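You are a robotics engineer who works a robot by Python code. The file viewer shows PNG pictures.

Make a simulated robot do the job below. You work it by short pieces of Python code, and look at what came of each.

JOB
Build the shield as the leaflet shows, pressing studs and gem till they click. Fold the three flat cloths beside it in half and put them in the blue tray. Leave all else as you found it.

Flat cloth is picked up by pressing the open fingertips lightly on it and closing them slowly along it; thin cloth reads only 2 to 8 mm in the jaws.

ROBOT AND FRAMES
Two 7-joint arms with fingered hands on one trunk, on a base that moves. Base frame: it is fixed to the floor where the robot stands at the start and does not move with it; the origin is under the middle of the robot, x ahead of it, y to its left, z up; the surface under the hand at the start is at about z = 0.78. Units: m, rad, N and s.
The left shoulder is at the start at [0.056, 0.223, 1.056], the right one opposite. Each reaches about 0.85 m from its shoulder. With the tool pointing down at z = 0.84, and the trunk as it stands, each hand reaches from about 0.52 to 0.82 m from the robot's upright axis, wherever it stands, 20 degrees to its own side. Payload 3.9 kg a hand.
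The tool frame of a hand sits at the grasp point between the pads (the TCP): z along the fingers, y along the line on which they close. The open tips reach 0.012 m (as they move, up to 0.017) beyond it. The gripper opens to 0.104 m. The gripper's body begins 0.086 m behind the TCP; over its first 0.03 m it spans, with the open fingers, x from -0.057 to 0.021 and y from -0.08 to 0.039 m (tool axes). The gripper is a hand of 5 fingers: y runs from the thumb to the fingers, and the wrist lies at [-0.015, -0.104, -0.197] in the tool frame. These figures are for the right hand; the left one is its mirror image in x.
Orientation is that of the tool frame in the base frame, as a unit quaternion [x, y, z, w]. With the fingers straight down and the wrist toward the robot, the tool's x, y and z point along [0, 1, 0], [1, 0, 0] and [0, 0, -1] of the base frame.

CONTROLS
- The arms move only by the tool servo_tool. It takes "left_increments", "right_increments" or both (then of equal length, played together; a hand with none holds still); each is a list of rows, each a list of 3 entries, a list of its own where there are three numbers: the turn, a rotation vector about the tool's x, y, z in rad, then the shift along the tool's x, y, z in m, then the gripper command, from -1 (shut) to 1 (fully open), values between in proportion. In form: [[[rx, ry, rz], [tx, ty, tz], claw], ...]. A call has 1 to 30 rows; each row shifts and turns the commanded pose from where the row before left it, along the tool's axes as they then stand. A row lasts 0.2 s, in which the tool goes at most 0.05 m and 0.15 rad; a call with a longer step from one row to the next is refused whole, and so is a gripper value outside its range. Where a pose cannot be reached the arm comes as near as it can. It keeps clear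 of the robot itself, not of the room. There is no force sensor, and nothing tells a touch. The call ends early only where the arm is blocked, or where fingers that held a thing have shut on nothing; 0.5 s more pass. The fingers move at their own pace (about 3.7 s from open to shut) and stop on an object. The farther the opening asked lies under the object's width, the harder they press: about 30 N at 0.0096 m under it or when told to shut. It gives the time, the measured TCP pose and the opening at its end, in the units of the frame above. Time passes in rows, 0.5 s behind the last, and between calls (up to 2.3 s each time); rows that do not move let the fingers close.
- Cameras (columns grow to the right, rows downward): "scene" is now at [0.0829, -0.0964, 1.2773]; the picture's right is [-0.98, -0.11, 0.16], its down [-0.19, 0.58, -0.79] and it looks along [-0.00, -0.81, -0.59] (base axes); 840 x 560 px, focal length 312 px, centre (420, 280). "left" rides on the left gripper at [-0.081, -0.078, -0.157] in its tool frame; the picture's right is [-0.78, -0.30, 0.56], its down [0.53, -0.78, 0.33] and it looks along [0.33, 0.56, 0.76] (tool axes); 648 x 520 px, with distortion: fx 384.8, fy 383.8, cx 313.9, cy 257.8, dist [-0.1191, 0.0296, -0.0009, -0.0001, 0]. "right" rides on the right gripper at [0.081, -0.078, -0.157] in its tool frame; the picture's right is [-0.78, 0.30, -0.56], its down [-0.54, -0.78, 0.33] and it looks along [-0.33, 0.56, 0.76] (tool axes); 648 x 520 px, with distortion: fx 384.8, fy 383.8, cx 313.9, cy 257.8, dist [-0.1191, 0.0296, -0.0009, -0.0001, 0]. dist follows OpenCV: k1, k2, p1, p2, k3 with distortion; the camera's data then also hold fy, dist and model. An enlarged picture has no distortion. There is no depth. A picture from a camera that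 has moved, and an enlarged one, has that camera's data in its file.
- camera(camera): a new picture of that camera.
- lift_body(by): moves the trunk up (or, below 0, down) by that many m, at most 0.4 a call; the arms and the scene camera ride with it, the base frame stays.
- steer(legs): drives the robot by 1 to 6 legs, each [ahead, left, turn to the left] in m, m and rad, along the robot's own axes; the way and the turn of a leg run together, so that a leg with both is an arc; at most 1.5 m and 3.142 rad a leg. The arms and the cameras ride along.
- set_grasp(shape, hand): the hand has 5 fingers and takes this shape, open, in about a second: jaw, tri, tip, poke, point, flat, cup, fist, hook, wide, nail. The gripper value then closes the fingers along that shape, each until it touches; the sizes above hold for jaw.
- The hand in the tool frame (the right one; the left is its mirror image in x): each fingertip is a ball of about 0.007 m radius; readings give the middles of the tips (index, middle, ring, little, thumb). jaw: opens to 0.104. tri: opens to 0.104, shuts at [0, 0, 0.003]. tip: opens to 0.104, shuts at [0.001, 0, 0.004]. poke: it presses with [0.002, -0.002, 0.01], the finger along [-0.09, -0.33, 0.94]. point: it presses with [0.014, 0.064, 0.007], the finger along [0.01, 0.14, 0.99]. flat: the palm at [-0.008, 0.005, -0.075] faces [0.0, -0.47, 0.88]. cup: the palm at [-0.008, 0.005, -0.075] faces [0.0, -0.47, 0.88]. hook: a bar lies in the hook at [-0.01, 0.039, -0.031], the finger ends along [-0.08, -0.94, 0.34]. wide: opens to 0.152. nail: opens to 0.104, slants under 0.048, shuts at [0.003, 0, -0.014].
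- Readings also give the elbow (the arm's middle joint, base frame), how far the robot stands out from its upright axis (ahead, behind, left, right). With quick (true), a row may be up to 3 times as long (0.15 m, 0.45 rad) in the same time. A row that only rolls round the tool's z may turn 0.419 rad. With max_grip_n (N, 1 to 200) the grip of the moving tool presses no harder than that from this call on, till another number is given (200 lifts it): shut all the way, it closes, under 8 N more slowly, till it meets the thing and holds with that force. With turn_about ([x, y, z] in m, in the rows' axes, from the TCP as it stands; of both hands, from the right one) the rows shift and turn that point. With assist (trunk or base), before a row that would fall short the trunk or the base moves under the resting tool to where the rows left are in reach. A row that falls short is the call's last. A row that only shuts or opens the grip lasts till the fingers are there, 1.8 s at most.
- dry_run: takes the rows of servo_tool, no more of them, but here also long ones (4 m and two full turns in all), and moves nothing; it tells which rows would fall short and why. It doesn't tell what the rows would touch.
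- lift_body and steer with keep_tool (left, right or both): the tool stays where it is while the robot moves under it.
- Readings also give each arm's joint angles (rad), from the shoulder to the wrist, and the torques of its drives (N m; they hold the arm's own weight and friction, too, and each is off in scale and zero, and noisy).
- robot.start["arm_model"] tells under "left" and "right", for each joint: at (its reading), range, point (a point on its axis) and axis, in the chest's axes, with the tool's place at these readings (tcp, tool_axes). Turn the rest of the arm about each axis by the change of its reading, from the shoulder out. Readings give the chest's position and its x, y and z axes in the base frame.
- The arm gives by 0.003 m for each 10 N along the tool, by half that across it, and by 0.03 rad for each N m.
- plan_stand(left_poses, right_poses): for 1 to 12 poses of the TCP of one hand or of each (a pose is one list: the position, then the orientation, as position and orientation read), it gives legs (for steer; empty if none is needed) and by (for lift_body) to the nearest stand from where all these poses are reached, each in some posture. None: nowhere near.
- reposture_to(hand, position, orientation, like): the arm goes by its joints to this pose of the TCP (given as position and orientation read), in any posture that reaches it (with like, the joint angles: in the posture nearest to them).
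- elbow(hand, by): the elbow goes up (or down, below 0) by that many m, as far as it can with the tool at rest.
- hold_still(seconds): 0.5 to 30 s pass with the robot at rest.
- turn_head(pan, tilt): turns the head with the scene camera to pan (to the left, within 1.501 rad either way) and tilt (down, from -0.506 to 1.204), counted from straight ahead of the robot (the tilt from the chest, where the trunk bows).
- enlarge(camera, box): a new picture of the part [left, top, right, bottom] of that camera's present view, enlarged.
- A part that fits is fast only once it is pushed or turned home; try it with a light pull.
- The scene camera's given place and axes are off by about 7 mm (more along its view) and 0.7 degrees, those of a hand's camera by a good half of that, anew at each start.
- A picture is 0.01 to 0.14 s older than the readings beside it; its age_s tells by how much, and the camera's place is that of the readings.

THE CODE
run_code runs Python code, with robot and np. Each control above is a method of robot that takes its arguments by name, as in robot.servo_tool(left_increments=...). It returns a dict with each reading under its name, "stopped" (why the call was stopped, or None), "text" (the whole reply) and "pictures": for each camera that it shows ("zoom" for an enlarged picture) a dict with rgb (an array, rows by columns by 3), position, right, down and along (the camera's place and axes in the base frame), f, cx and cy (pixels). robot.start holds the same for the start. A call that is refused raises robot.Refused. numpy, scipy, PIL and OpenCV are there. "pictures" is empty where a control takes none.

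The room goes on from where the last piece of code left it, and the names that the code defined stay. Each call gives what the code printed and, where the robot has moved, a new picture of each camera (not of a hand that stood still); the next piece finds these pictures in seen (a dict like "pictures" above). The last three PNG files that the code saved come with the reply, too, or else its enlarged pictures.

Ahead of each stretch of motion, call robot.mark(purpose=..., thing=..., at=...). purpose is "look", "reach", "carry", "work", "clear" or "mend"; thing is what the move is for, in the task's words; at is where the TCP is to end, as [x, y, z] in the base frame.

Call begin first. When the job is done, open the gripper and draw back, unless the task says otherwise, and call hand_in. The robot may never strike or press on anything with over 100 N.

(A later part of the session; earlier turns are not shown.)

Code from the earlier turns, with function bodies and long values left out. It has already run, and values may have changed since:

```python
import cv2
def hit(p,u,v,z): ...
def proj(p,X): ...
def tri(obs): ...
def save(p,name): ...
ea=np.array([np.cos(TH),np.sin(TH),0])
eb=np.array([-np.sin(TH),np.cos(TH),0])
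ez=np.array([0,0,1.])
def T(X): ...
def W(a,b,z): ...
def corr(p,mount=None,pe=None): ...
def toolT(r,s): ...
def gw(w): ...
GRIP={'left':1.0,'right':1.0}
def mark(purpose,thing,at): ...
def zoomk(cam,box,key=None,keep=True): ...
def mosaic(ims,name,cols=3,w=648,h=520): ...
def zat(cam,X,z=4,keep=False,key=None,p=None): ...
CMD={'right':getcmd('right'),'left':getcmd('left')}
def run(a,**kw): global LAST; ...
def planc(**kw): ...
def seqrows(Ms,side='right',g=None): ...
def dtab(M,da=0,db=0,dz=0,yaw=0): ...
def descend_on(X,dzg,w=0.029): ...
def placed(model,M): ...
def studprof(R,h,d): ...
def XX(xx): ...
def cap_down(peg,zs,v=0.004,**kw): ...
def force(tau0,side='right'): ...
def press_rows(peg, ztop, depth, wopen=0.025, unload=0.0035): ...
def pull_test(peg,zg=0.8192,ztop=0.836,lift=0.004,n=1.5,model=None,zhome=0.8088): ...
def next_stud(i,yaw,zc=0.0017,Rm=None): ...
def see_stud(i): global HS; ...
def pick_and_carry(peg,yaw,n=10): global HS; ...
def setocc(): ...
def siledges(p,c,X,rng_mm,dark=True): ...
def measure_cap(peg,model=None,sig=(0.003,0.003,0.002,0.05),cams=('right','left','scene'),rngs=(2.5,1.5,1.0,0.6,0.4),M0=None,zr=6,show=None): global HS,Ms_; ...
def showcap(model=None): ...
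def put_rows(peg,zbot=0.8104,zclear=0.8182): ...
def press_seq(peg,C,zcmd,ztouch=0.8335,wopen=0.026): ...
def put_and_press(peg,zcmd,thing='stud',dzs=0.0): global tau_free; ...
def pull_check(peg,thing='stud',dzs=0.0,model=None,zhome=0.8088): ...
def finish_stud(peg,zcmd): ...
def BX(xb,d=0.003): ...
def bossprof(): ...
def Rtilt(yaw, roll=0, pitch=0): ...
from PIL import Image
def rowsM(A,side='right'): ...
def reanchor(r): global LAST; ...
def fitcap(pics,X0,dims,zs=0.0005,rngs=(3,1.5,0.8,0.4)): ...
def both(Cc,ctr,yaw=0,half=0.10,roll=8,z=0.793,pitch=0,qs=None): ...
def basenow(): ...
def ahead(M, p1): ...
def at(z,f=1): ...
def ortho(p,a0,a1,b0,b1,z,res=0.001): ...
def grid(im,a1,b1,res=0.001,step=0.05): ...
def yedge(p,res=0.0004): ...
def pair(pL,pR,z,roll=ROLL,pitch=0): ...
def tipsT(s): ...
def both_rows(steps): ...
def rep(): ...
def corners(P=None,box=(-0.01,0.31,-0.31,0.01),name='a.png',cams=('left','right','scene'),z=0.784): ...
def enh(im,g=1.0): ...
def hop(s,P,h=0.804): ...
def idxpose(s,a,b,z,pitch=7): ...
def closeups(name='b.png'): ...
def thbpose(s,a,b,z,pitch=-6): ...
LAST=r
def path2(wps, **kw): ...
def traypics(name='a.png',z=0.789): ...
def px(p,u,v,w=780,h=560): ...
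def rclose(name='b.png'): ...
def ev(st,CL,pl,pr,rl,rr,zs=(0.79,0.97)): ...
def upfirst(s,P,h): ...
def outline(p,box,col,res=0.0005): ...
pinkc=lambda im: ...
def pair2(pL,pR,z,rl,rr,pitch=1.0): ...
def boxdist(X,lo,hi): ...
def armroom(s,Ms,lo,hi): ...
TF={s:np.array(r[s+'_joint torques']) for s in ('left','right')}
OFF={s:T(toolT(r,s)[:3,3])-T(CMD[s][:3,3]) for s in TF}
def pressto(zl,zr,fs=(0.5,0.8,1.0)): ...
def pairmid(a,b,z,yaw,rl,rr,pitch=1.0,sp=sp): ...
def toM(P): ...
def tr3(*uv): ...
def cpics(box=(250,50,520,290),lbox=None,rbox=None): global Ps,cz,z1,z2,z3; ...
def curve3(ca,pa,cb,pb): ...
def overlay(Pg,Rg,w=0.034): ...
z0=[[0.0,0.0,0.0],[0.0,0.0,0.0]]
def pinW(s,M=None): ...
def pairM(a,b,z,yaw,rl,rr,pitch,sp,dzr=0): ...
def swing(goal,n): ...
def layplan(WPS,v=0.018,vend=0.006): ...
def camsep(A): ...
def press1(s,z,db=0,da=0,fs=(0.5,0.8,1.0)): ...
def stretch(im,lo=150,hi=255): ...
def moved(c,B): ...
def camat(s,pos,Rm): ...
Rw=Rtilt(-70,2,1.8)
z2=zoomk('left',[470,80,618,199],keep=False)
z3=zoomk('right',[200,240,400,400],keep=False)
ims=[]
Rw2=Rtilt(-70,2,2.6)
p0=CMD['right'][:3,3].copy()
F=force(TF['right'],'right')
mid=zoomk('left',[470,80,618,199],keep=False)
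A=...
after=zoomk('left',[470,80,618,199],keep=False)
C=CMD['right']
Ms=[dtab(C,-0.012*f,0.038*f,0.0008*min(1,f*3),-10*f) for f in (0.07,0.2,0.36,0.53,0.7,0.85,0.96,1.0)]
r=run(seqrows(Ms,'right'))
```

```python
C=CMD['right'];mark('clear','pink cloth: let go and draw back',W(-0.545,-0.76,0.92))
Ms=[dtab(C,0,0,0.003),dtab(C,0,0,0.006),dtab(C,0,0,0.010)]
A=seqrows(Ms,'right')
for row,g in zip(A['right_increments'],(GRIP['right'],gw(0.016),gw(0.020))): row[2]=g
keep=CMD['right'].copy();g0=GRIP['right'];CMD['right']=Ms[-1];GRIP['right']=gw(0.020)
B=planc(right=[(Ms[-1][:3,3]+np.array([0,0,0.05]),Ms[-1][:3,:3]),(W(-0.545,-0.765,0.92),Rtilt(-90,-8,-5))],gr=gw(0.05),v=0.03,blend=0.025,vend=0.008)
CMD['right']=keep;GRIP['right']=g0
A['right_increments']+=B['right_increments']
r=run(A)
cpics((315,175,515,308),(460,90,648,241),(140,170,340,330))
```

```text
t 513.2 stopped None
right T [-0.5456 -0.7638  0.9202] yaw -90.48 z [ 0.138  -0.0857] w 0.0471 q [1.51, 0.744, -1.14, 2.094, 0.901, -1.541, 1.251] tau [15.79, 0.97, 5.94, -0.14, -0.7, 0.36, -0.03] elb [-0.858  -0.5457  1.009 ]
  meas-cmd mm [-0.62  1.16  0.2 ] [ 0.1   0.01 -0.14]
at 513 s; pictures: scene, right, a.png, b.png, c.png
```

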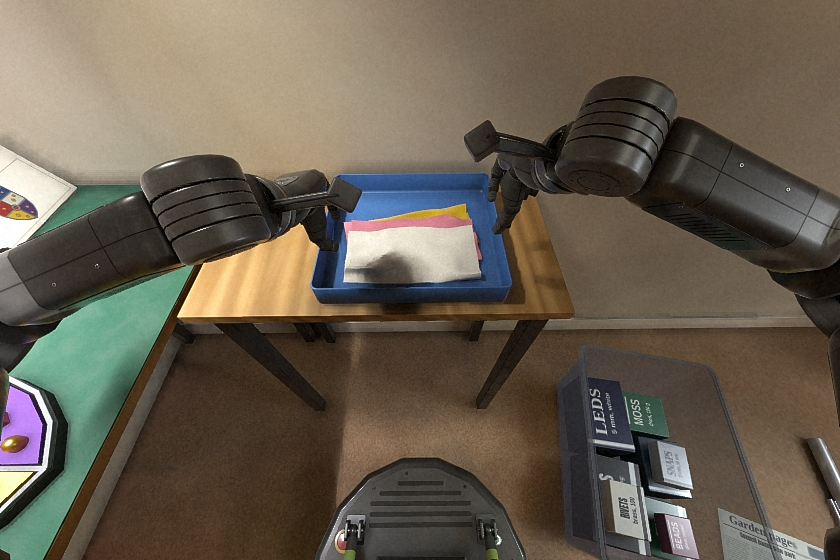

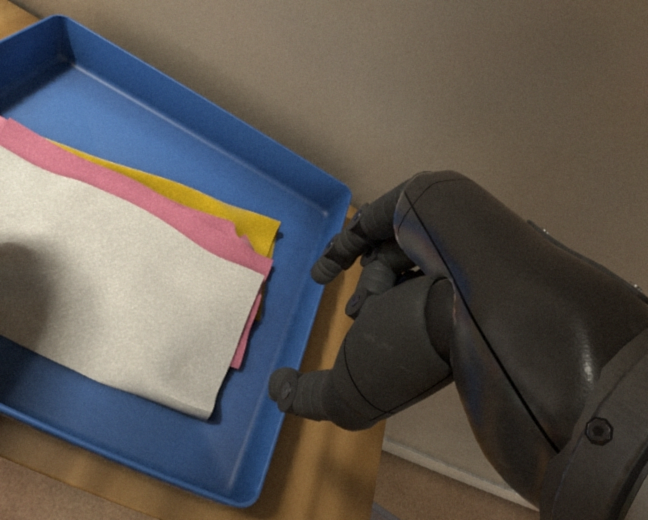

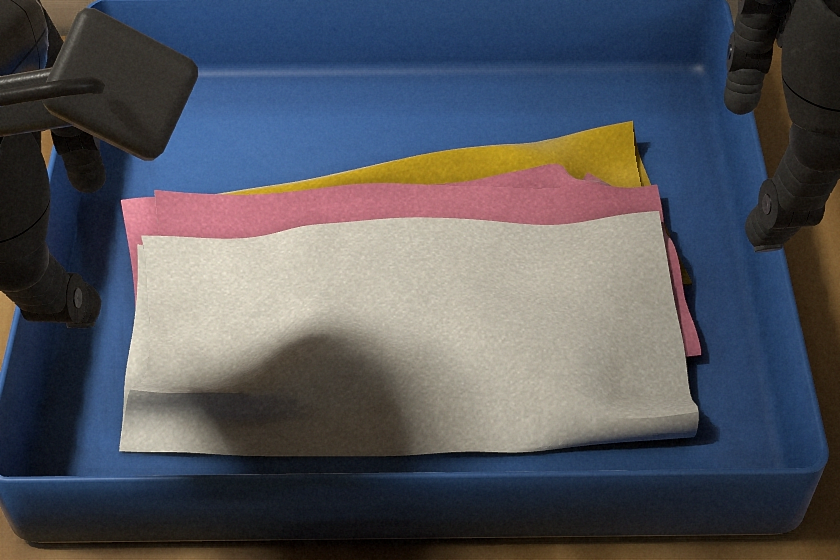

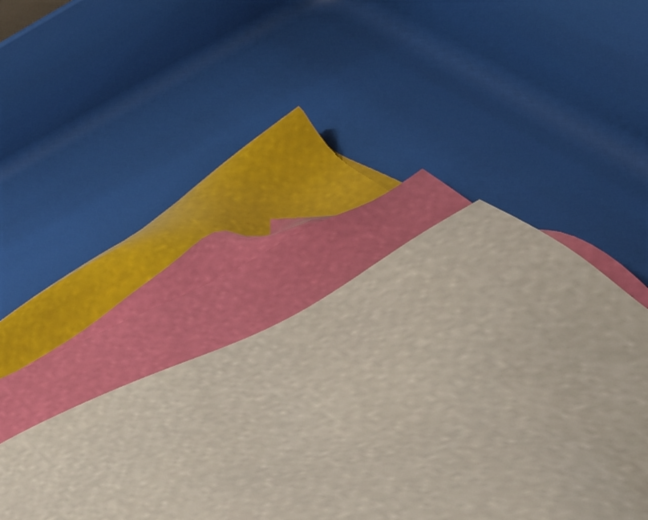

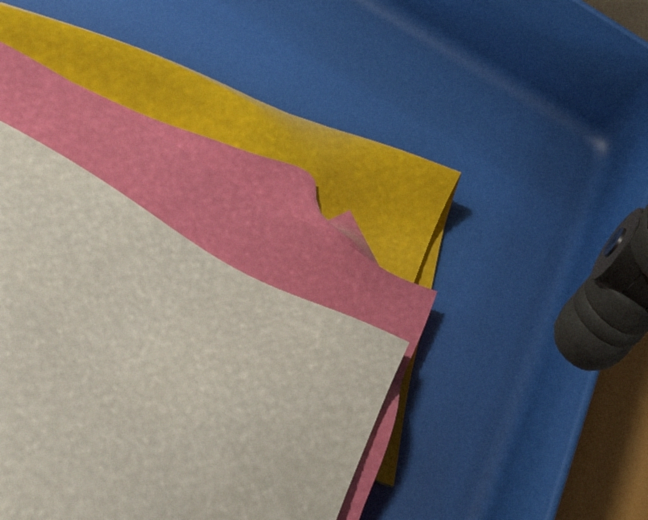

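```python
Q={}
for n,uv in dict(pBR=((588,174),(271,219),(349,211)),pTR=((658,185),(422,169),(436,292)),hump=((558,164),(212,232),(308,172)),wTR=((659,211),(480,199),(409,343)),yF=((633,121),(299,106),(461,172)),yB=((692,284),None,(393,485))).items():
    Q[n],e=tr3(*uv);print(n,Q[n],e)
print('pink',np.linalg.norm(Q['pBR']-Q['pTR']))
z1=zoomk('scene',[430,198,490,238],keep=False);z2=zoomk('left',[505,115,605,195],keep=False);z3=zoomk('right',[200,200,300,280],keep=False)
cz=[corr(z) for z in (z1,z2,z3)]
for z,n in zip((z1,z2,z3),('a.png','b.png','c.png')): Image.fromarray(stretch(cv2.GaussianBlur(z['rgb'],(0,0),1.5),50,190)).save(n)
```

```text
pBR [-0.5062 -0.8928  0.791 ] [[0.7, -0.9], [-1.6, 0.2], [-1.0, 1.7]]
pTR [-0.5389 -0.8788  0.7958] [[0.2, -0.0], [-1.2, -0.8], [-0.4, 1.1]]
hump [-0.4905 -0.8945  0.796 ] [[0.0, -0.2], [-1.0, -0.5], [-0.2, 1.4]]
wTR [-0.5361 -0.8544  0.8022] [[1.0, 0.1], [-1.7, -1.1], [-1.6, 0.7]]
yF [-0.53   -0.9177  0.8028] [[0.8, -0.2], [-2.0, -1.0], [-1.4, 1.7]]
yB [-0.5505 -0.8233  0.7847] [[0.6, 0.0], [-0.8, -0.5]]
pink 0.03589331414065861
at 513 s; pictures: a.png, b.png, c.png
```

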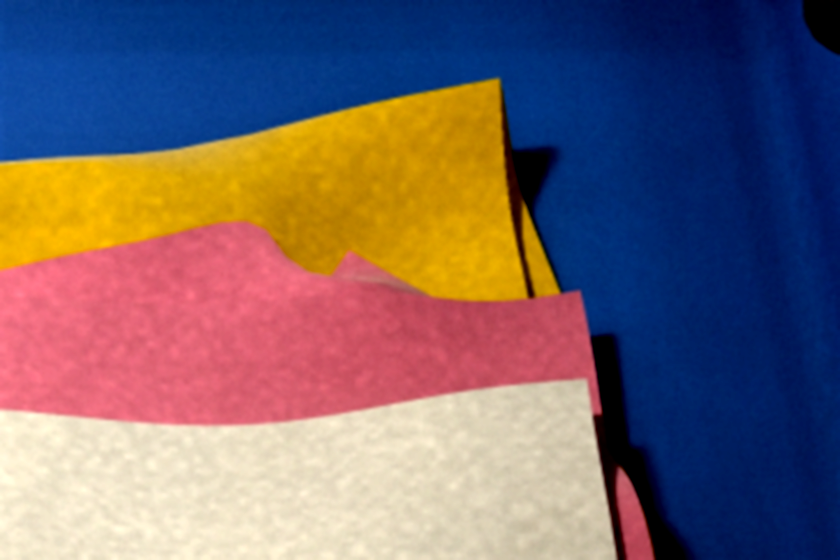

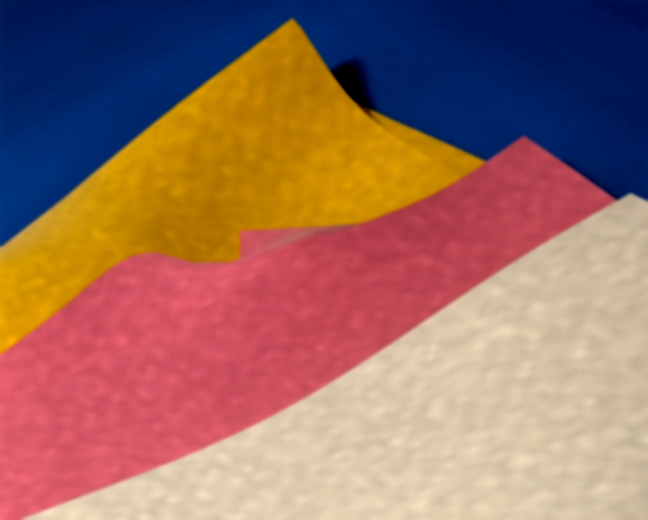

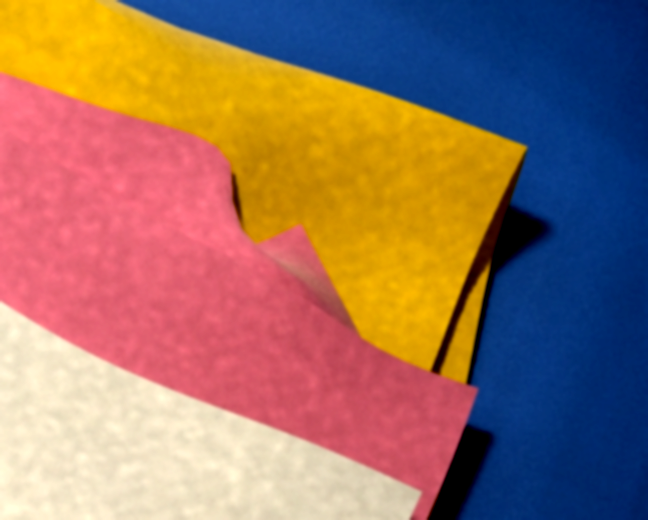

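```python
for n,uv in dict(tip=((349,252),(241,230),(301,226)),nl=((335,273),(240,258),(258,243)),nr=((432,296),(358,224),(360,338)),pTR=((581,291),(524,136),(477,388)),hump=((250,222),(135,253),(220,148))).items():
    Q[n],e=tr3(*uv);print(n,Q[n],e)
print(T(CMD['left'][:3,3]),LAST['left_fingertips'],GRIP)
```

```text
tip [-0.5062 -0.8928  0.7913] [[3.6, -0.4], [-3.2, -1.1], [-3.1, 1.7]]
nl [-0.5024 -0.8856  0.7933] [[-3.1, 3.0], [0.7, -2.5], [1.9, 0.0]]
nr [-0.5194 -0.8841  0.7889] [[11.9, 7.1], [3.3, -0.4], [-8.7, -14.8]]
pTR [-0.5387 -0.8786  0.7962] [[2.1, -0.1], [-3.5, -2.1], [-2.4, 2.8]]
hump [-0.4909 -0.8942  0.7963] [[2.7, -0.4], [-3.2, -1.3], [-2.4, 2.4]]
[-0.3003 -0.7397  0.9079] [[-0.0009, 0.0271, 0.0049], [0.008, -0.0043, -0.0469], [0.0243, -0.0075, -0.0564], [0.0362, -0.0083, -0.0628], [0.0002, -0.0283, 0.0016]] {'left': -0.23076923076923073, 'right': -0.038461538461538325}
at 513 s; pictures: none, as the robot has not moved
```

```python
mark('mend','pink cloth: hold the stack and draw its bent bottom corner straight',W(-0.5075,-0.8885,0.80))
r=robot.set_grasp(shape='poke',hand='right');reanchor(r);GRIP['right']=1.0
Rk=Rtilt(-90,-8,4);tipP=np.array([0.0017,0.001,0.0033])
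Hk=(W(-0.5075,-0.8885,0.811)-Rk@tipP,Rk)
Hl=(W(-0.347,-0.832,0.826),Rtilt(-90,13,-1.0))
A=planc(left=[(Hl[0]+np.array([0,0,0.025]),Hl[1]),Hl],right=[(Hk[0]+np.array([0,0,0.03]),Rk),Hk],v=0.034,blend=0.02,vend=0.005)
cs=camsep(A);print(len(cs),cs);d=robot.dry_run(**A);print(d['text'][:30])
if cs.min()>0.02 and d['text'].startswith('every'):
    r=run(A)
    for s in ('left','right'):
        TF[s]=np.array(r[s+'_joint torques']);OFF[s]=toolT(r,s)[:3,3]-CMD[s][:3,3];print(s,tipsT(s).round(4).tolist())
    t=tipsT('right')[0];X=W(t[0],t[1],0.7915)
    ims=[]
    for p in (zat('left',X,5),zat('right',X,4)):
        c=corr(p);im=stretch(p['rgb'],30,210).copy();u=proj(c,X)[0];cv2.circle(im,(int(u[0]),int(u[1])),3,(0,255,0),-1);ims.append(im)
    mosaic(ims,'a.png',2)
```

```text
base [-0.4238 -0.2452] h -90.5 stopped None chest z 1.0623
left [-0.301  -0.7393  0.9081] meas-cmd [-0.7  0.5  0.2]
right [-0.5455 -0.7638  0.9202] meas-cmd [-0.1  0.9 -0.1]
8 [0.08  0.07  0.06  0.052 0.045 0.043 0.043 0.043]
every row is in reach
left fin
t 517.4 stopped None
left T [-0.3475 -0.8322  0.8261] yaw -89.98 z [-0.2231 -0.016 ] w 0.0423 q [1.3, 0.586, -1.127, 1.777, 0.757, -1.328, 1.154] tau [11.47, 0.64, 4.42, 2.04, -0.48, 0.58, -0.15] elb [-0.0378 -0.5672  0.946 ]
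right T [-0.5099 -0.887   0.8142] yaw -89.74 z [0.1379 0.0682] w 0.0 q [1.44, 0.443, -1.237, 1.417, 0.892, -1.269, 0.97] tau [19.69, 0.77, 6.31, 1.99, -0.43, 0.42, 0.05] elb [-0.774  -0.5913  0.975 ]
  meas-cmd mm [-0.53 -0.24  0.1 ] [ 0.02 -0.12 -0.09]
  meas-cmd mm [-0.22  0.75  0.11] [-0.05  0.09 -0.01]
left [[-0.3495, -0.8594, 0.822], [-0.3477, -0.804, 0.824]]
right [[-0.5058, -0.8857, 0.8118], [-0.5101, -0.8871, 0.8567]]
at 517 s; pictures: scene, right, left, a.png
```

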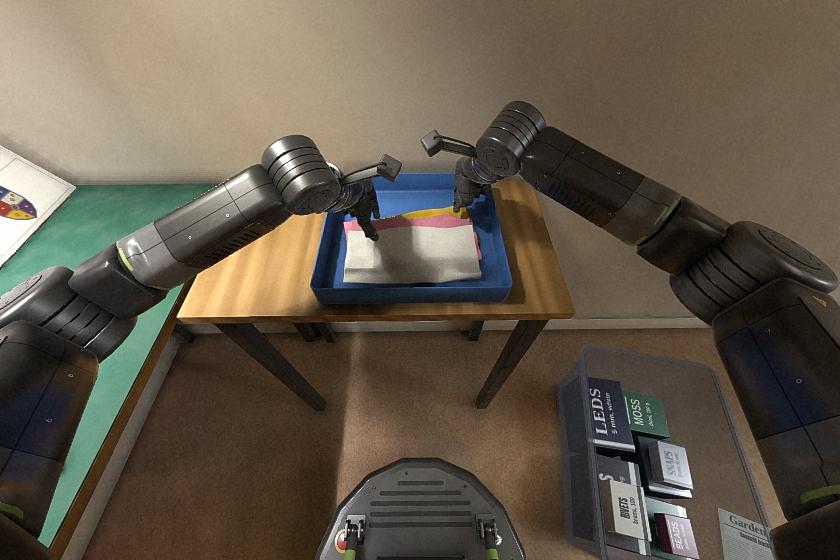

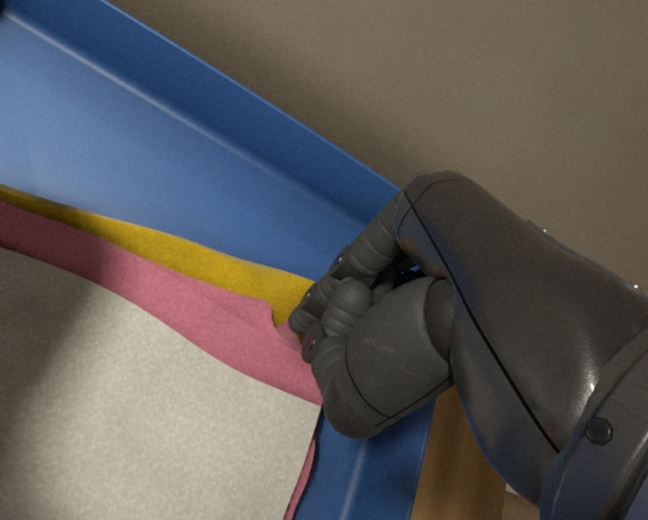

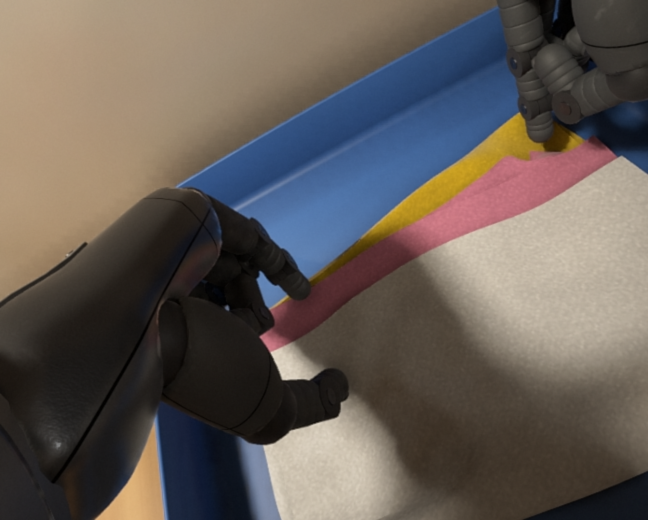

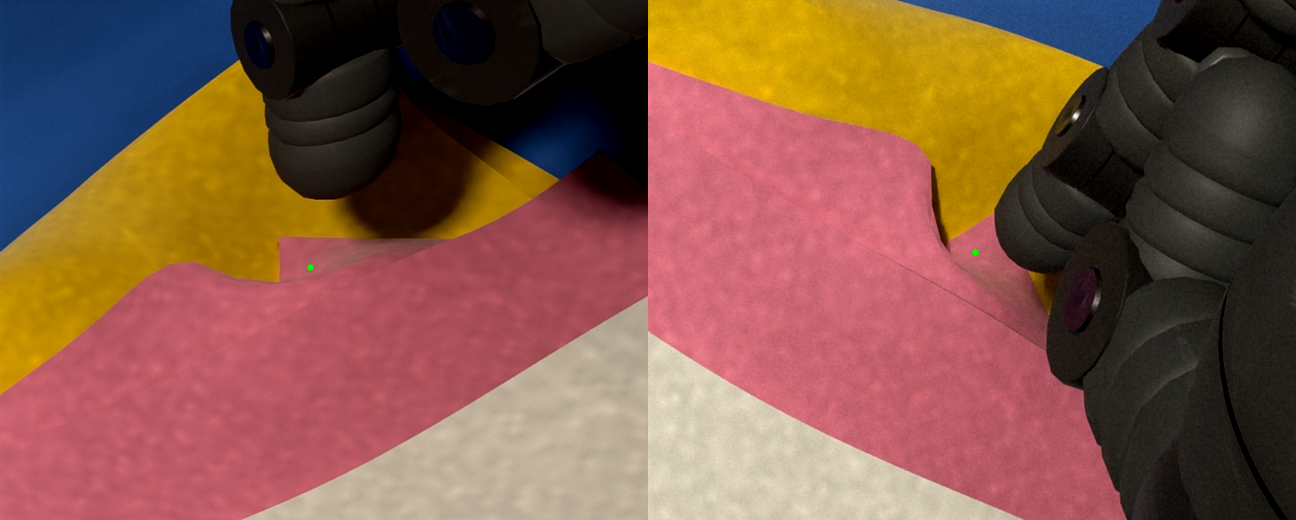

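```python
dzl=0.7972-CMD['left'][2,3];dzr=0.7932-tipsT('right')[0][2]
steps=[((0,0,dzl*f),(-0.0018*g_,-0.0026*g_,dzr*f),None) for f,g_ in ((0.35,0.7),(0.7,1),(0.92,1),(1.0,1))]
r=run(both_rows(steps));rep()
X=W(-0.512,-0.888,0.792);mid=zat('left',X,4)
Fl,Fr=force(TF['left'],'left'),force(TF['right'],'right')
if -9<Fl[2]<-1.5 and -4<Fr[2]:
    r=run(seqrows([dtab(CMD['right'],-0.019*f,0.001*f,0) for f in (0.1,0.3,0.52,0.74,0.92,1.0)],'right'));rep()
after=zat('left',X,4)
mosaic([stretch(p['rgb'],20,200) for p in (mid,after)],'a.png',2)
```

```text
t 518.7 stopped None
left T [-0.347  -0.8324  0.8006] yaw -89.98 z [-0.225  -0.0163] w 0.0408 q [1.262, 0.59, -1.159, 1.758, 0.719, -1.267, 1.164] tau [9.86, -0.15, 2.95, 1.41, -0.21, 0.22, -0.29] elb [-0.0367 -0.5615  0.937 ]
right T [-0.5113 -0.89    0.7961] yaw -89.74 z [0.1379 0.0682] w 0.0 q [1.408, 0.436, -1.246, 1.386, 0.873, -1.23, 0.96] tau [19.13, 0.38, 5.75, 1.31, -0.43, 0.52, -0.03] elb [-0.7719 -0.5884  0.967 ]
  meas-cmd mm [ 0.05 -0.36  3.4 ] [ 0.04 -0.01 -0.09]
  meas-cmd mm [0.12 0.29 0.63] [-0.05  0.09 -0.01]
left F [-2.2 -0.7 -4.1] w 0.0408 [-0.0009, 0.0271, 0.0049] [0.0002, -0.028, 0.0028] [[-0.3489, -0.8595, 0.7965], [-0.3474, -0.8044, 0.7974]]
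right F [ 0.2 -2.8 -2.4] w 0.0 [0.0037, -0.0011, 0.003] [0.0056, -0.0028, -0.042] [[-0.5073, -0.8888, 0.7937], [-0.5116, -0.8901, 0.8386]]
t 520.5 stopped None
right T [-0.5298 -0.8886  0.7984] yaw -89.66 z [0.1308 0.0631] w 0.0 q [1.403, 0.48, -1.234, 1.412, 0.883, -1.229, 0.935] tau [16.79, 2.08, 4.95, 0.86, -0.41, 0.16, 0.08] elb [-0.7856 -0.5826  0.968 ]
  meas-cmd mm [0.68 0.72 2.93] [-0.21  0.57  0.09]
left F [-0.6 -0.2 -3.9] w 0.0384 [-0.0009, 0.0271, 0.0049] [0.0002, -0.028, 0.0028] [[-0.3489, -0.8595, 0.7966], [-0.3474, -0.8044, 0.7975]]
right F [-1.5 -0.4 -4.9] w 0.0 [0.0016, 0.0016, 0.0032] [0.0056, -0.0028, -0.042] [[-0.5277, -0.89, 0.7953], [-0.5297, -0.8885, 0.8409]]
at 520 s; pictures: scene, right, left, a.png
```

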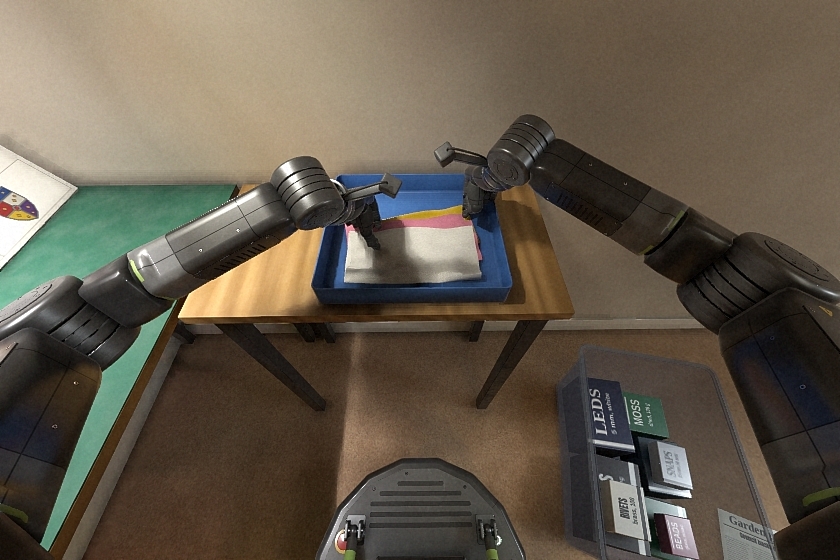

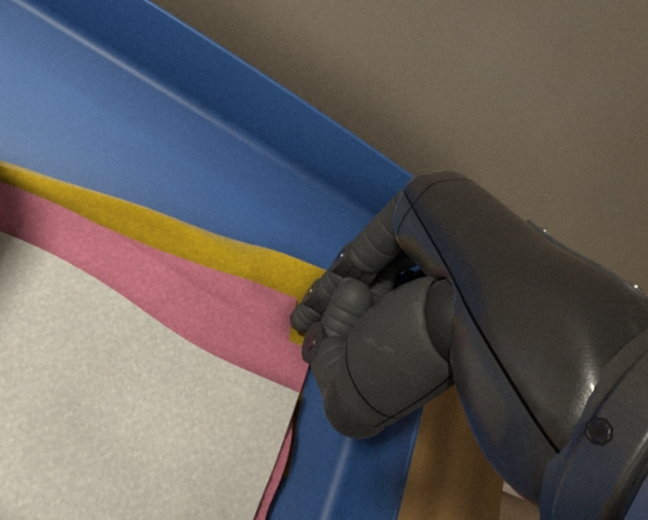

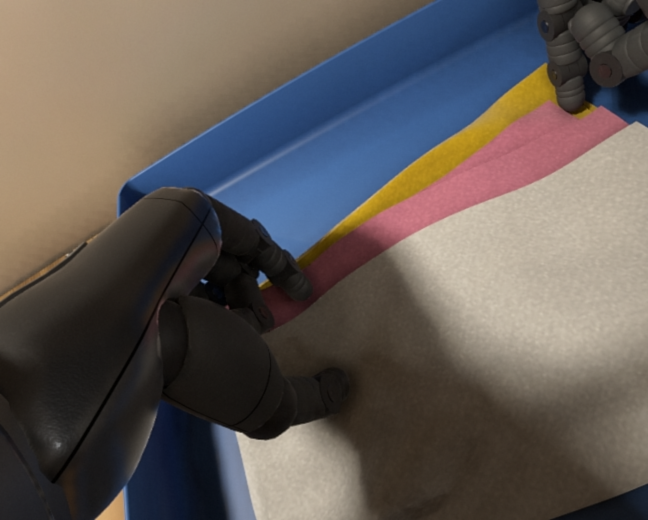

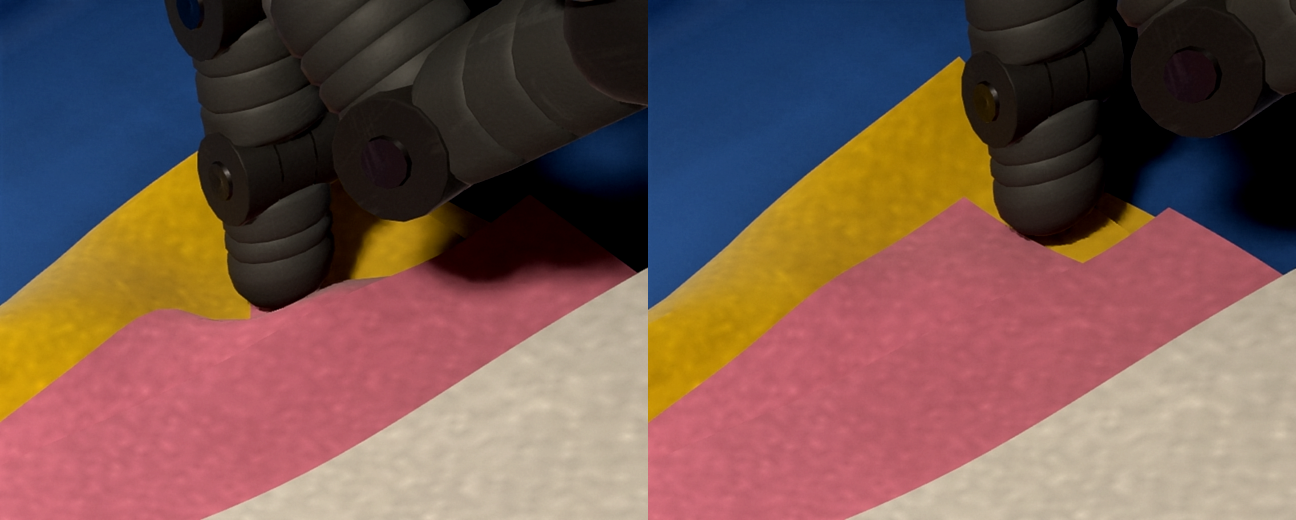

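```python
c=corr(after);print('pBR',T(hit(c,317,198,0.793)),'pTR',T(hit(c,521,207,0.795)))
mark('clear','cloths in the tray: lift the hands clear',W(-0.55,-0.74,0.93))
CLm,CRm=CMD['left'],CMD['right']
A=planc(left=[(CLm[:3,3]+np.array([0,0,0.06]),CLm[:3,:3]),(W(-0.285,-0.74,0.93),Rtilt(-90,10,-8))],right=[(CRm[:3,3]+np.array([0,0,0.06])+0.004*ea,CRm[:3,:3]),(W(-0.555,-0.745,0.93),Rtilt(-90,-10,-8))],v=0.032,blend=0.025,vend=0.008)
r=run(A)
cpics((315,175,515,308),(460,90,648,241),(140,170,340,330))
```

```text
pBR [-0.521  -0.8991  0.793 ] pTR [-0.5368 -0.8776  0.795 ]
t 522.7 stopped None
left T [-0.2852 -0.7401  0.93  ] yaw -89.39 z [-0.1766 -0.1351] w 0.0384 q [1.407, 0.855, -1.005, 2.244, 0.883, -1.559, 1.267] tau [9.79, 0.3, 3.89, 0.53, -0.54, 0.42, -0.19] elb [ 0.0325 -0.5264  0.995 ]
right T [-0.5551 -0.7443  0.9305] yaw -90.73 z [ 0.1682 -0.1345] w 0.0 q [1.497, 0.819, -1.114, 2.204, 0.894, -1.525, 1.299] tau [14.79, 1.06, 5.8, -0.34, -0.71, 0.28, -0.04] elb [-0.8767 -0.529   1.011 ]
  meas-cmd mm [-0.22 -0.06  0.  ] [ 0.23  0.12 -0.12]
  meas-cmd mm [-0.09  0.72  0.5 ] [ 0.32  0.18 -0.07]
at 523 s; pictures: scene, right, left, a.png, b.png, c.png
```

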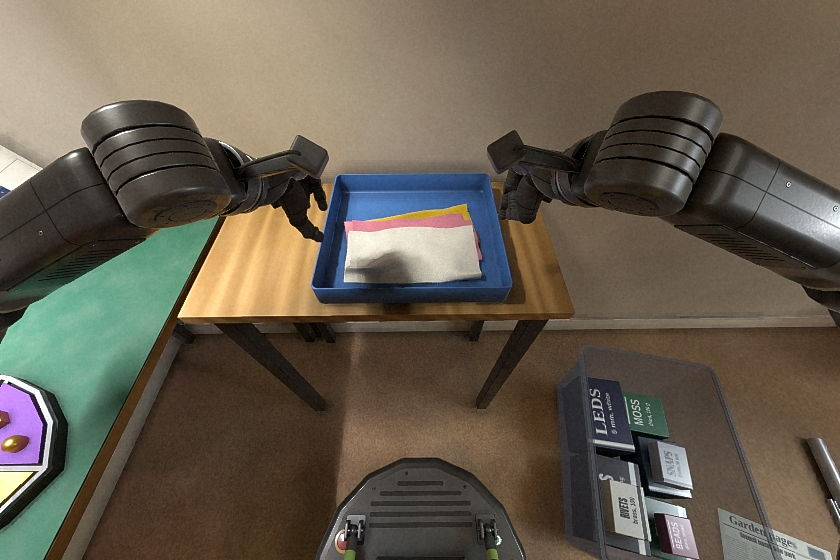

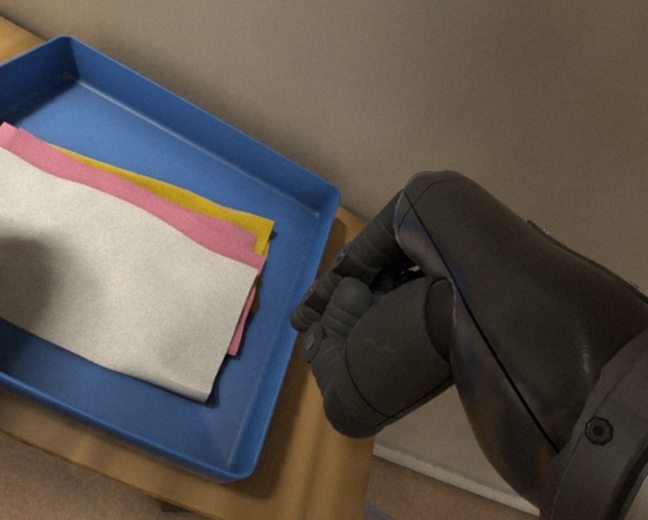

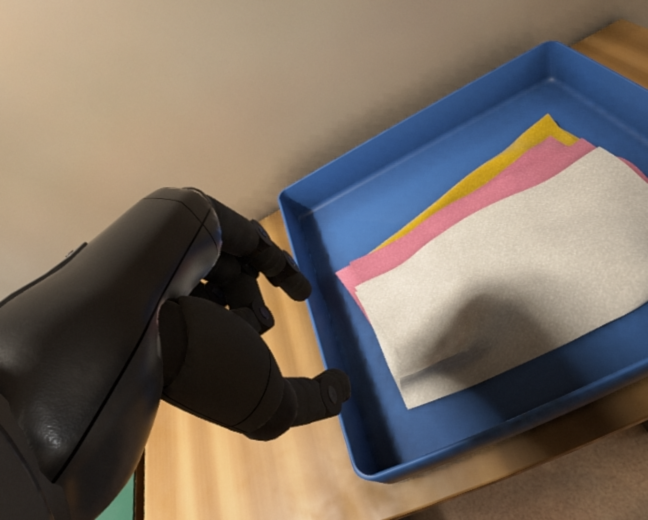

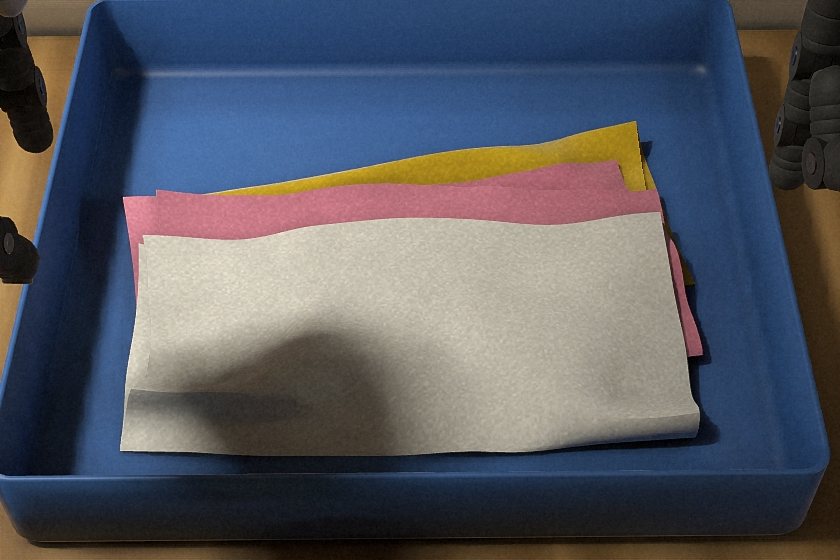

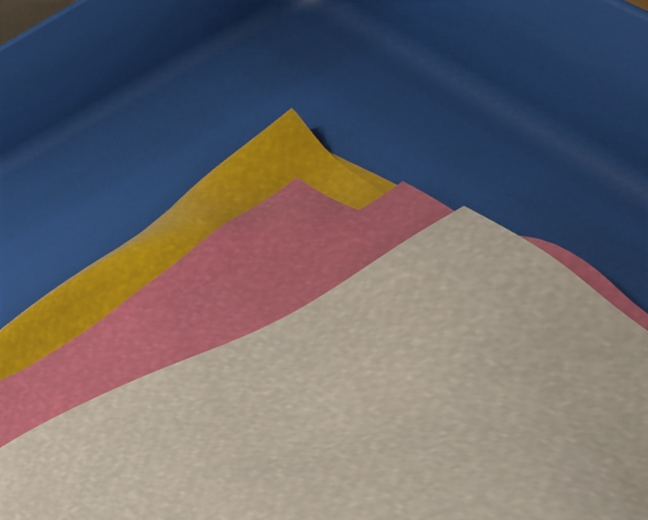

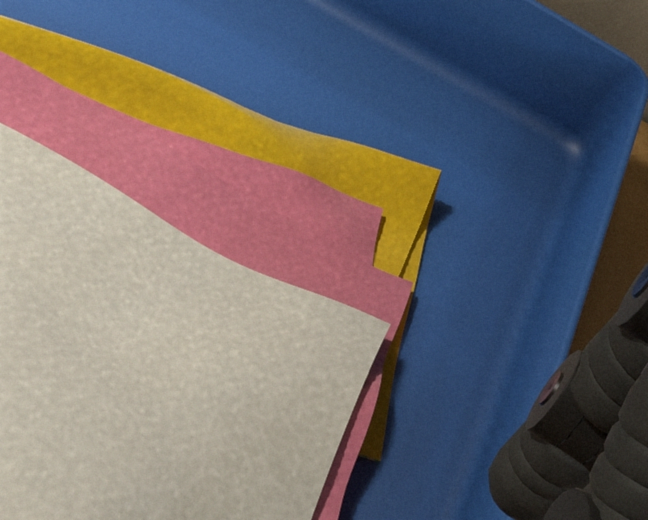

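```python
Q={}
for n,uv in dict(pBR=((617,161),(298,179),(382,209)),pTR=((659,190),(403,181),(411,283)),wTR=((660,212),(463,206),(390,324)),yF=((637,121),(291,108),(441,169)),yB=((694,285),None,(380,460))).items():
    Q[n],e=tr3(*uv);print(n,Q[n],e)
print('pink right',np.linalg.norm(Q['pBR']-Q['pTR']))
zl=zoomk('left',[320,245,440,420],keep=False);zs=zoomk('scene',[455,205,505,290],keep=False);zr=zoomk('right',[180,240,300,410],keep=False)
mosaic([stretch(zl['rgb'],20,200),stretch(zr['rgb'],20,200)],'a.png',2);save({'rgb':stretch(zs['rgb'],10,190)},'b.png')
sl=dict(seen['left']);sl['cam']='left';sl['key']='x';c=corr(sl)
for n,(u,v) in dict(pTL=((157,189),(350,262)),pBL=((123,197),(334,273)),wTL=((144,235),(356,287)),wFL=((120,451),(408,409))).items():
    print(n,T(tri([(cz[0],*u),(c,*v)])[0]))
```

```text
pBR [-0.5209 -0.8991  0.7937] [[0.2, -0.5], [-1.2, -1.4], [-1.3, 2.2]]
pTR [-0.5395 -0.8796  0.7922] [[-1.0, -0.5], [-0.1, -0.4], [0.8, 1.7]]
wTR [-0.5368 -0.8549  0.8013] [[0.8, -0.1], [-1.2, -1.1], [-1.6, 0.9]]
yF [-0.5319 -0.9189  0.8022] [[0.0, -0.5], [-0.9, -1.4], [-1.0, 2.1]]
yB [-0.5521 -0.8244  0.7827] [[0.7, 0.2], [-0.9, -0.9]]
pink right 0.026989998147461895
pTL [-0.2974 -0.8615  0.8142]
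pBL [-0.2775 -0.869   0.8018]
wTL [-0.2926 -0.8388  0.8068]
wFL [-0.2914 -0.7287  0.7883]
at 523 s; pictures: a.png, b.png
```

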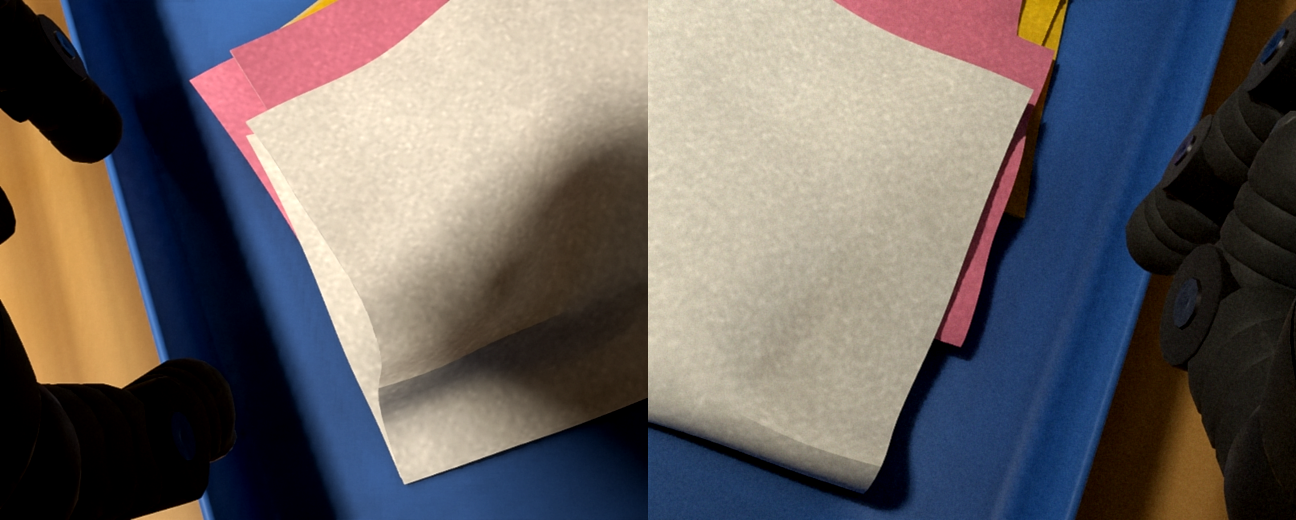

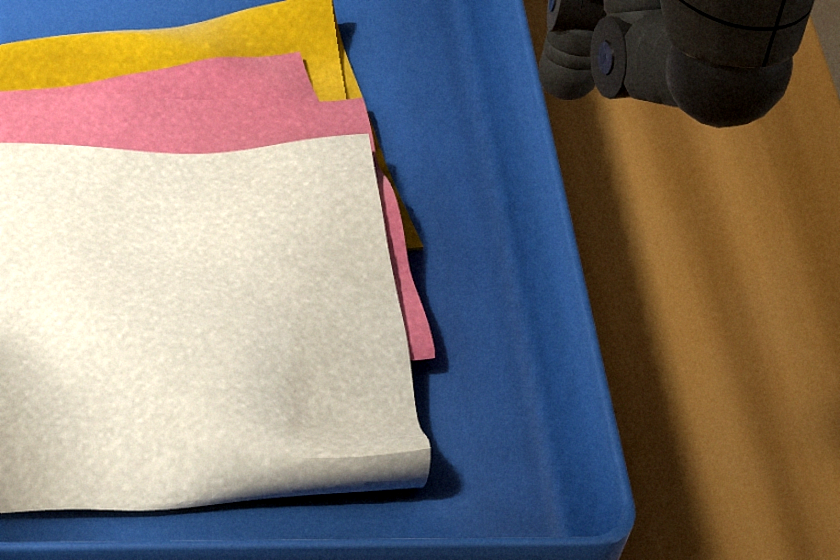

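```python
L=CMD['left'];Rr=CMD['right']
print(T(L[:3,3]),T(Rr[:3,3]))
pl=W(-0.270,-0.700,0.975);pr=W(-0.575,-0.704,0.975)
A=planc(left=[(pl,L[:3,:3])],right=[(pr,Rr[:3,:3])],gl=1.0,gr=1.0)
print(len(A['left_increments']),len(A['right_increments']))
for a,b in zip(A['left_increments'],A['right_increments']): print(np.round(a[1],4),a[2],np.round(b[1],4),b[2])
print(camsep(A))
print(robot.dry_run(**A)['text'][:600])
p=robot.camera(camera='scene')['pictures']['scene']
from PIL import Image
Image.fromarray(p['rgb']).save('fin_scene.png')
```

```text
[-0.285 -0.74   0.93 ] [-0.555 -0.745  0.93 ]
4 4
[ 0.0013 -0.0066 -0.0104] 0.07692307692307698 [-0.0023 -0.0068 -0.0106] 1.0
[ 0.0026 -0.0133 -0.0208] 0.3846153846153847 [-0.0046 -0.0137 -0.0212] 1.0
[ 0.0018 -0.0093 -0.0146] 0.6923076923076924 [-0.0032 -0.0096 -0.0148] 1.0
[ 0.0008 -0.004  -0.0062] 1.0 [-0.0014 -0.0041 -0.0064] 1.0
[0.12  0.134 0.144 0.148]
every row is in reach
left fingertips at the last pose, as now bent (base frame): [[-0.237, -0.865, 0.975], [-0.208, -0.835, 1.019], [-0.19, -0.837, 1.025], [-0.178, -0.84, 1.028], [-0.219, -0.813, 0.968]]
right fingertips at the last pose, as now bent (base frame): [[-0.514, -0.744, 0.973], [-0.528, -0.727, 1.019], [-0.543, -0.717, 1.024], [-0.554, -0.71, 1.028], [-0.514, -0.733, 1.016]]
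at 523 s; pictures: scene, fin_scene.png
```

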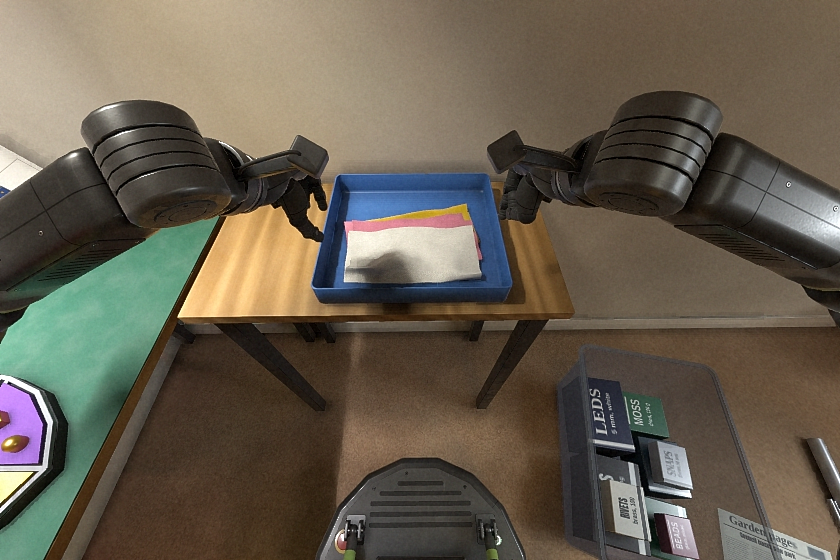

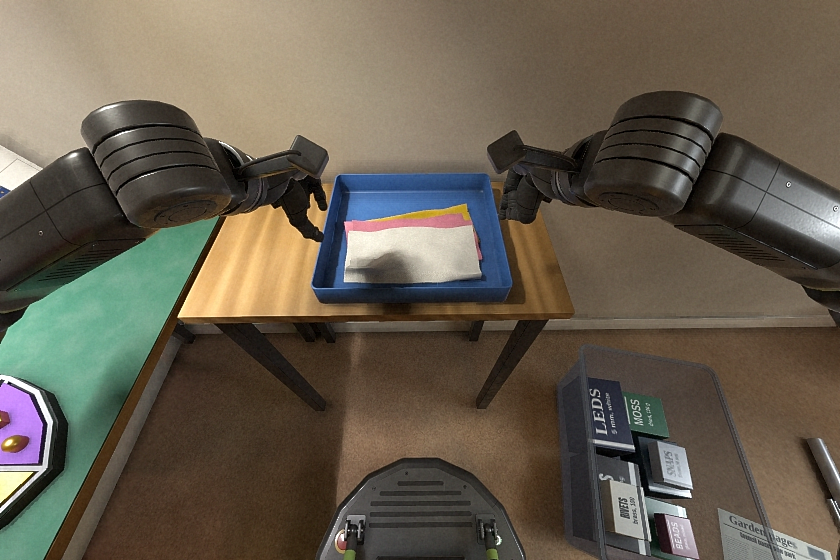

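```python
mark('clear','the folded cloths in the blue tray',pl)
r=run(A)
mark('clear','the folded cloths in the blue tray',pr)
r=robot.set_grasp(shape='jaw',hand='right');reanchor(r);GRIP['right']=1.0
print(r['text'][:1500])
```

```text
t 524.0 stopped None
left T [-0.2704 -0.6997  0.9746] yaw -89.40 z [-0.1769 -0.1331] w 0.0945 q [1.492, 0.911, -0.904, 2.347, 1.054, -1.67, 1.297] tau [9.07, 0.23, 3.5, -0.26, -0.57, 0.47, -0.2] elb [ 0.0454 -0.5175  1.018 ]
right T [-0.5748 -0.704   0.9756] yaw -90.63 z [ 0.1706 -0.136 ] w 0.0 q [1.576, 0.895, -1.009, 2.314, 1.059, -1.623, 1.311] tau [13.82, 0.8, 5.25, -1.31, -0.7, 0.31, 0.02] elb [-0.895  -0.5132  1.034 ]
  meas-cmd mm [-0.44  0.29 -0.4 ] [ 0.34  0.1  -0.13]
  meas-cmd mm [ 0.25 -0.04  0.6 ] [0.18 0.1  0.05]
base [-0.4238 -0.2452] h -90.5 stopped None chest z 1.0624
left [-0.2703 -0.6998  0.9756] meas-cmd [-0.4  0.1  0.6]
right [-0.5746 -0.7039  0.9755] meas-cmd [ 0.1  4.1 -1.9]
time: 525.1
left_position: [-0.2274, -0.8394, 0.9756]
left_orientation: [0.979, -0.169, -0.099, 0.051]
left_grip_width: 0.0966
left_shape: tip
left_fingertips: [[-0.0002, 0.0567, 0.0028], [0.008, -0.0043, -0.0469], [0.0243, -0.0075, -0.0564], [0.0362, -0.0083, -0.0628], [-0.0004, -0.06, 0.001]]
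left_joint angles: [1.494, 0.909, -0.902, 2.346, 1.058, -1.672, 1.297]
left_joint torques: [8.6, 0.42, 3.5, -0.05, -0.65, 0.48, -0.11]
left_elbow: [0.131, -0.773, 1.019]
right_position: [-0.5156, -0.7417, 0.9755]
right_orientation: [0.98, -0.167, 0.073, 0.081]
right_grip_width: 0.0969
right_shape: jaw
right_fingertips: [[0.0051, 0.0561, 0.003], [-0.0118, 0.0527, 0.0049], [-0.0271, 0.0513, 0.0022], [-0.0419, 0.0472, -0.0154], [-0.0002, -0.0569, 0.0034]]
right_joint angles: [1.576, 0.894, -1.009, 2.314, 1.061, -1.623, 1.312]
right_joint torques: [13.18, 1.38, 5.29, -1.38, -0.92, 0.43, -0.03]
right_elbow: [-0.754, -0.456, 1.034]
trunk travel left (down, up): [-0.18, 0.211]
robot x, y, heading: [-0.2203, -0.3597, -1.92]
stands out: [0.53, 0.42, 0.55, 0.54]
chest position: [-0.2265, -0.3771, 1.0624]
chest axes: [[-0.34, -0.9267, -0.1603], [0.9388, -0.3444, 0.0], [-0.0552, -0.1505, 0.9871]]
head pan, tilt: [0.0, 0.799]
at 528 s; pictures: scene, right, left
```

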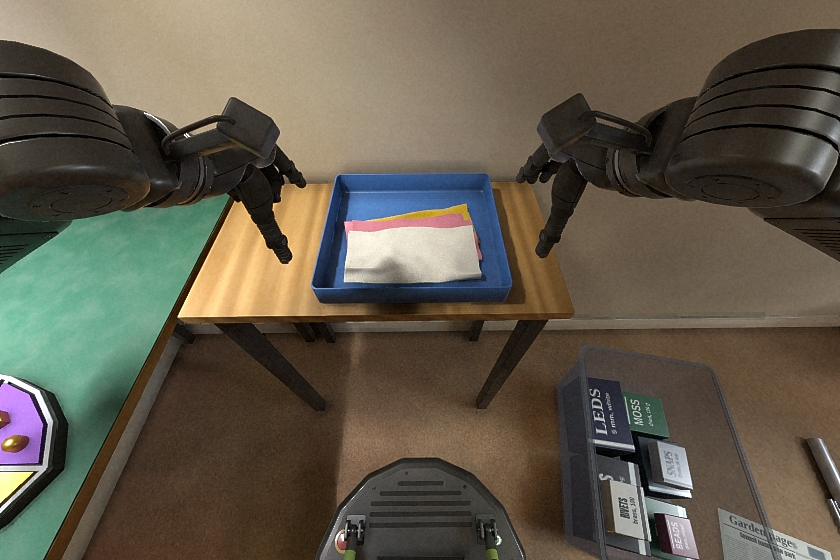

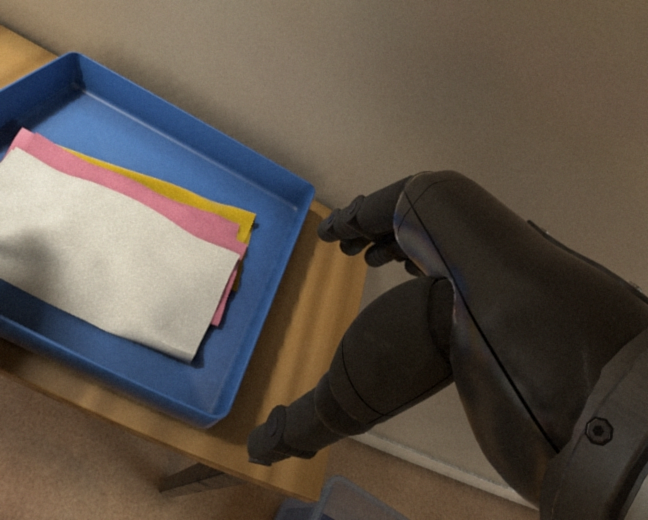

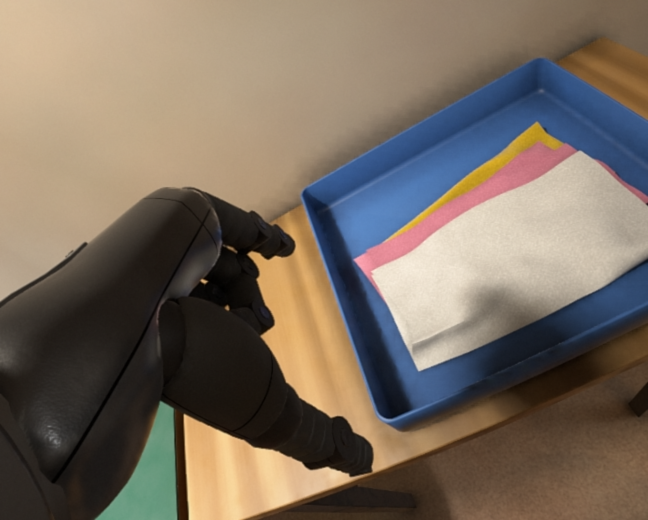

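Request:
hand_in()

```text
Handed in.
```

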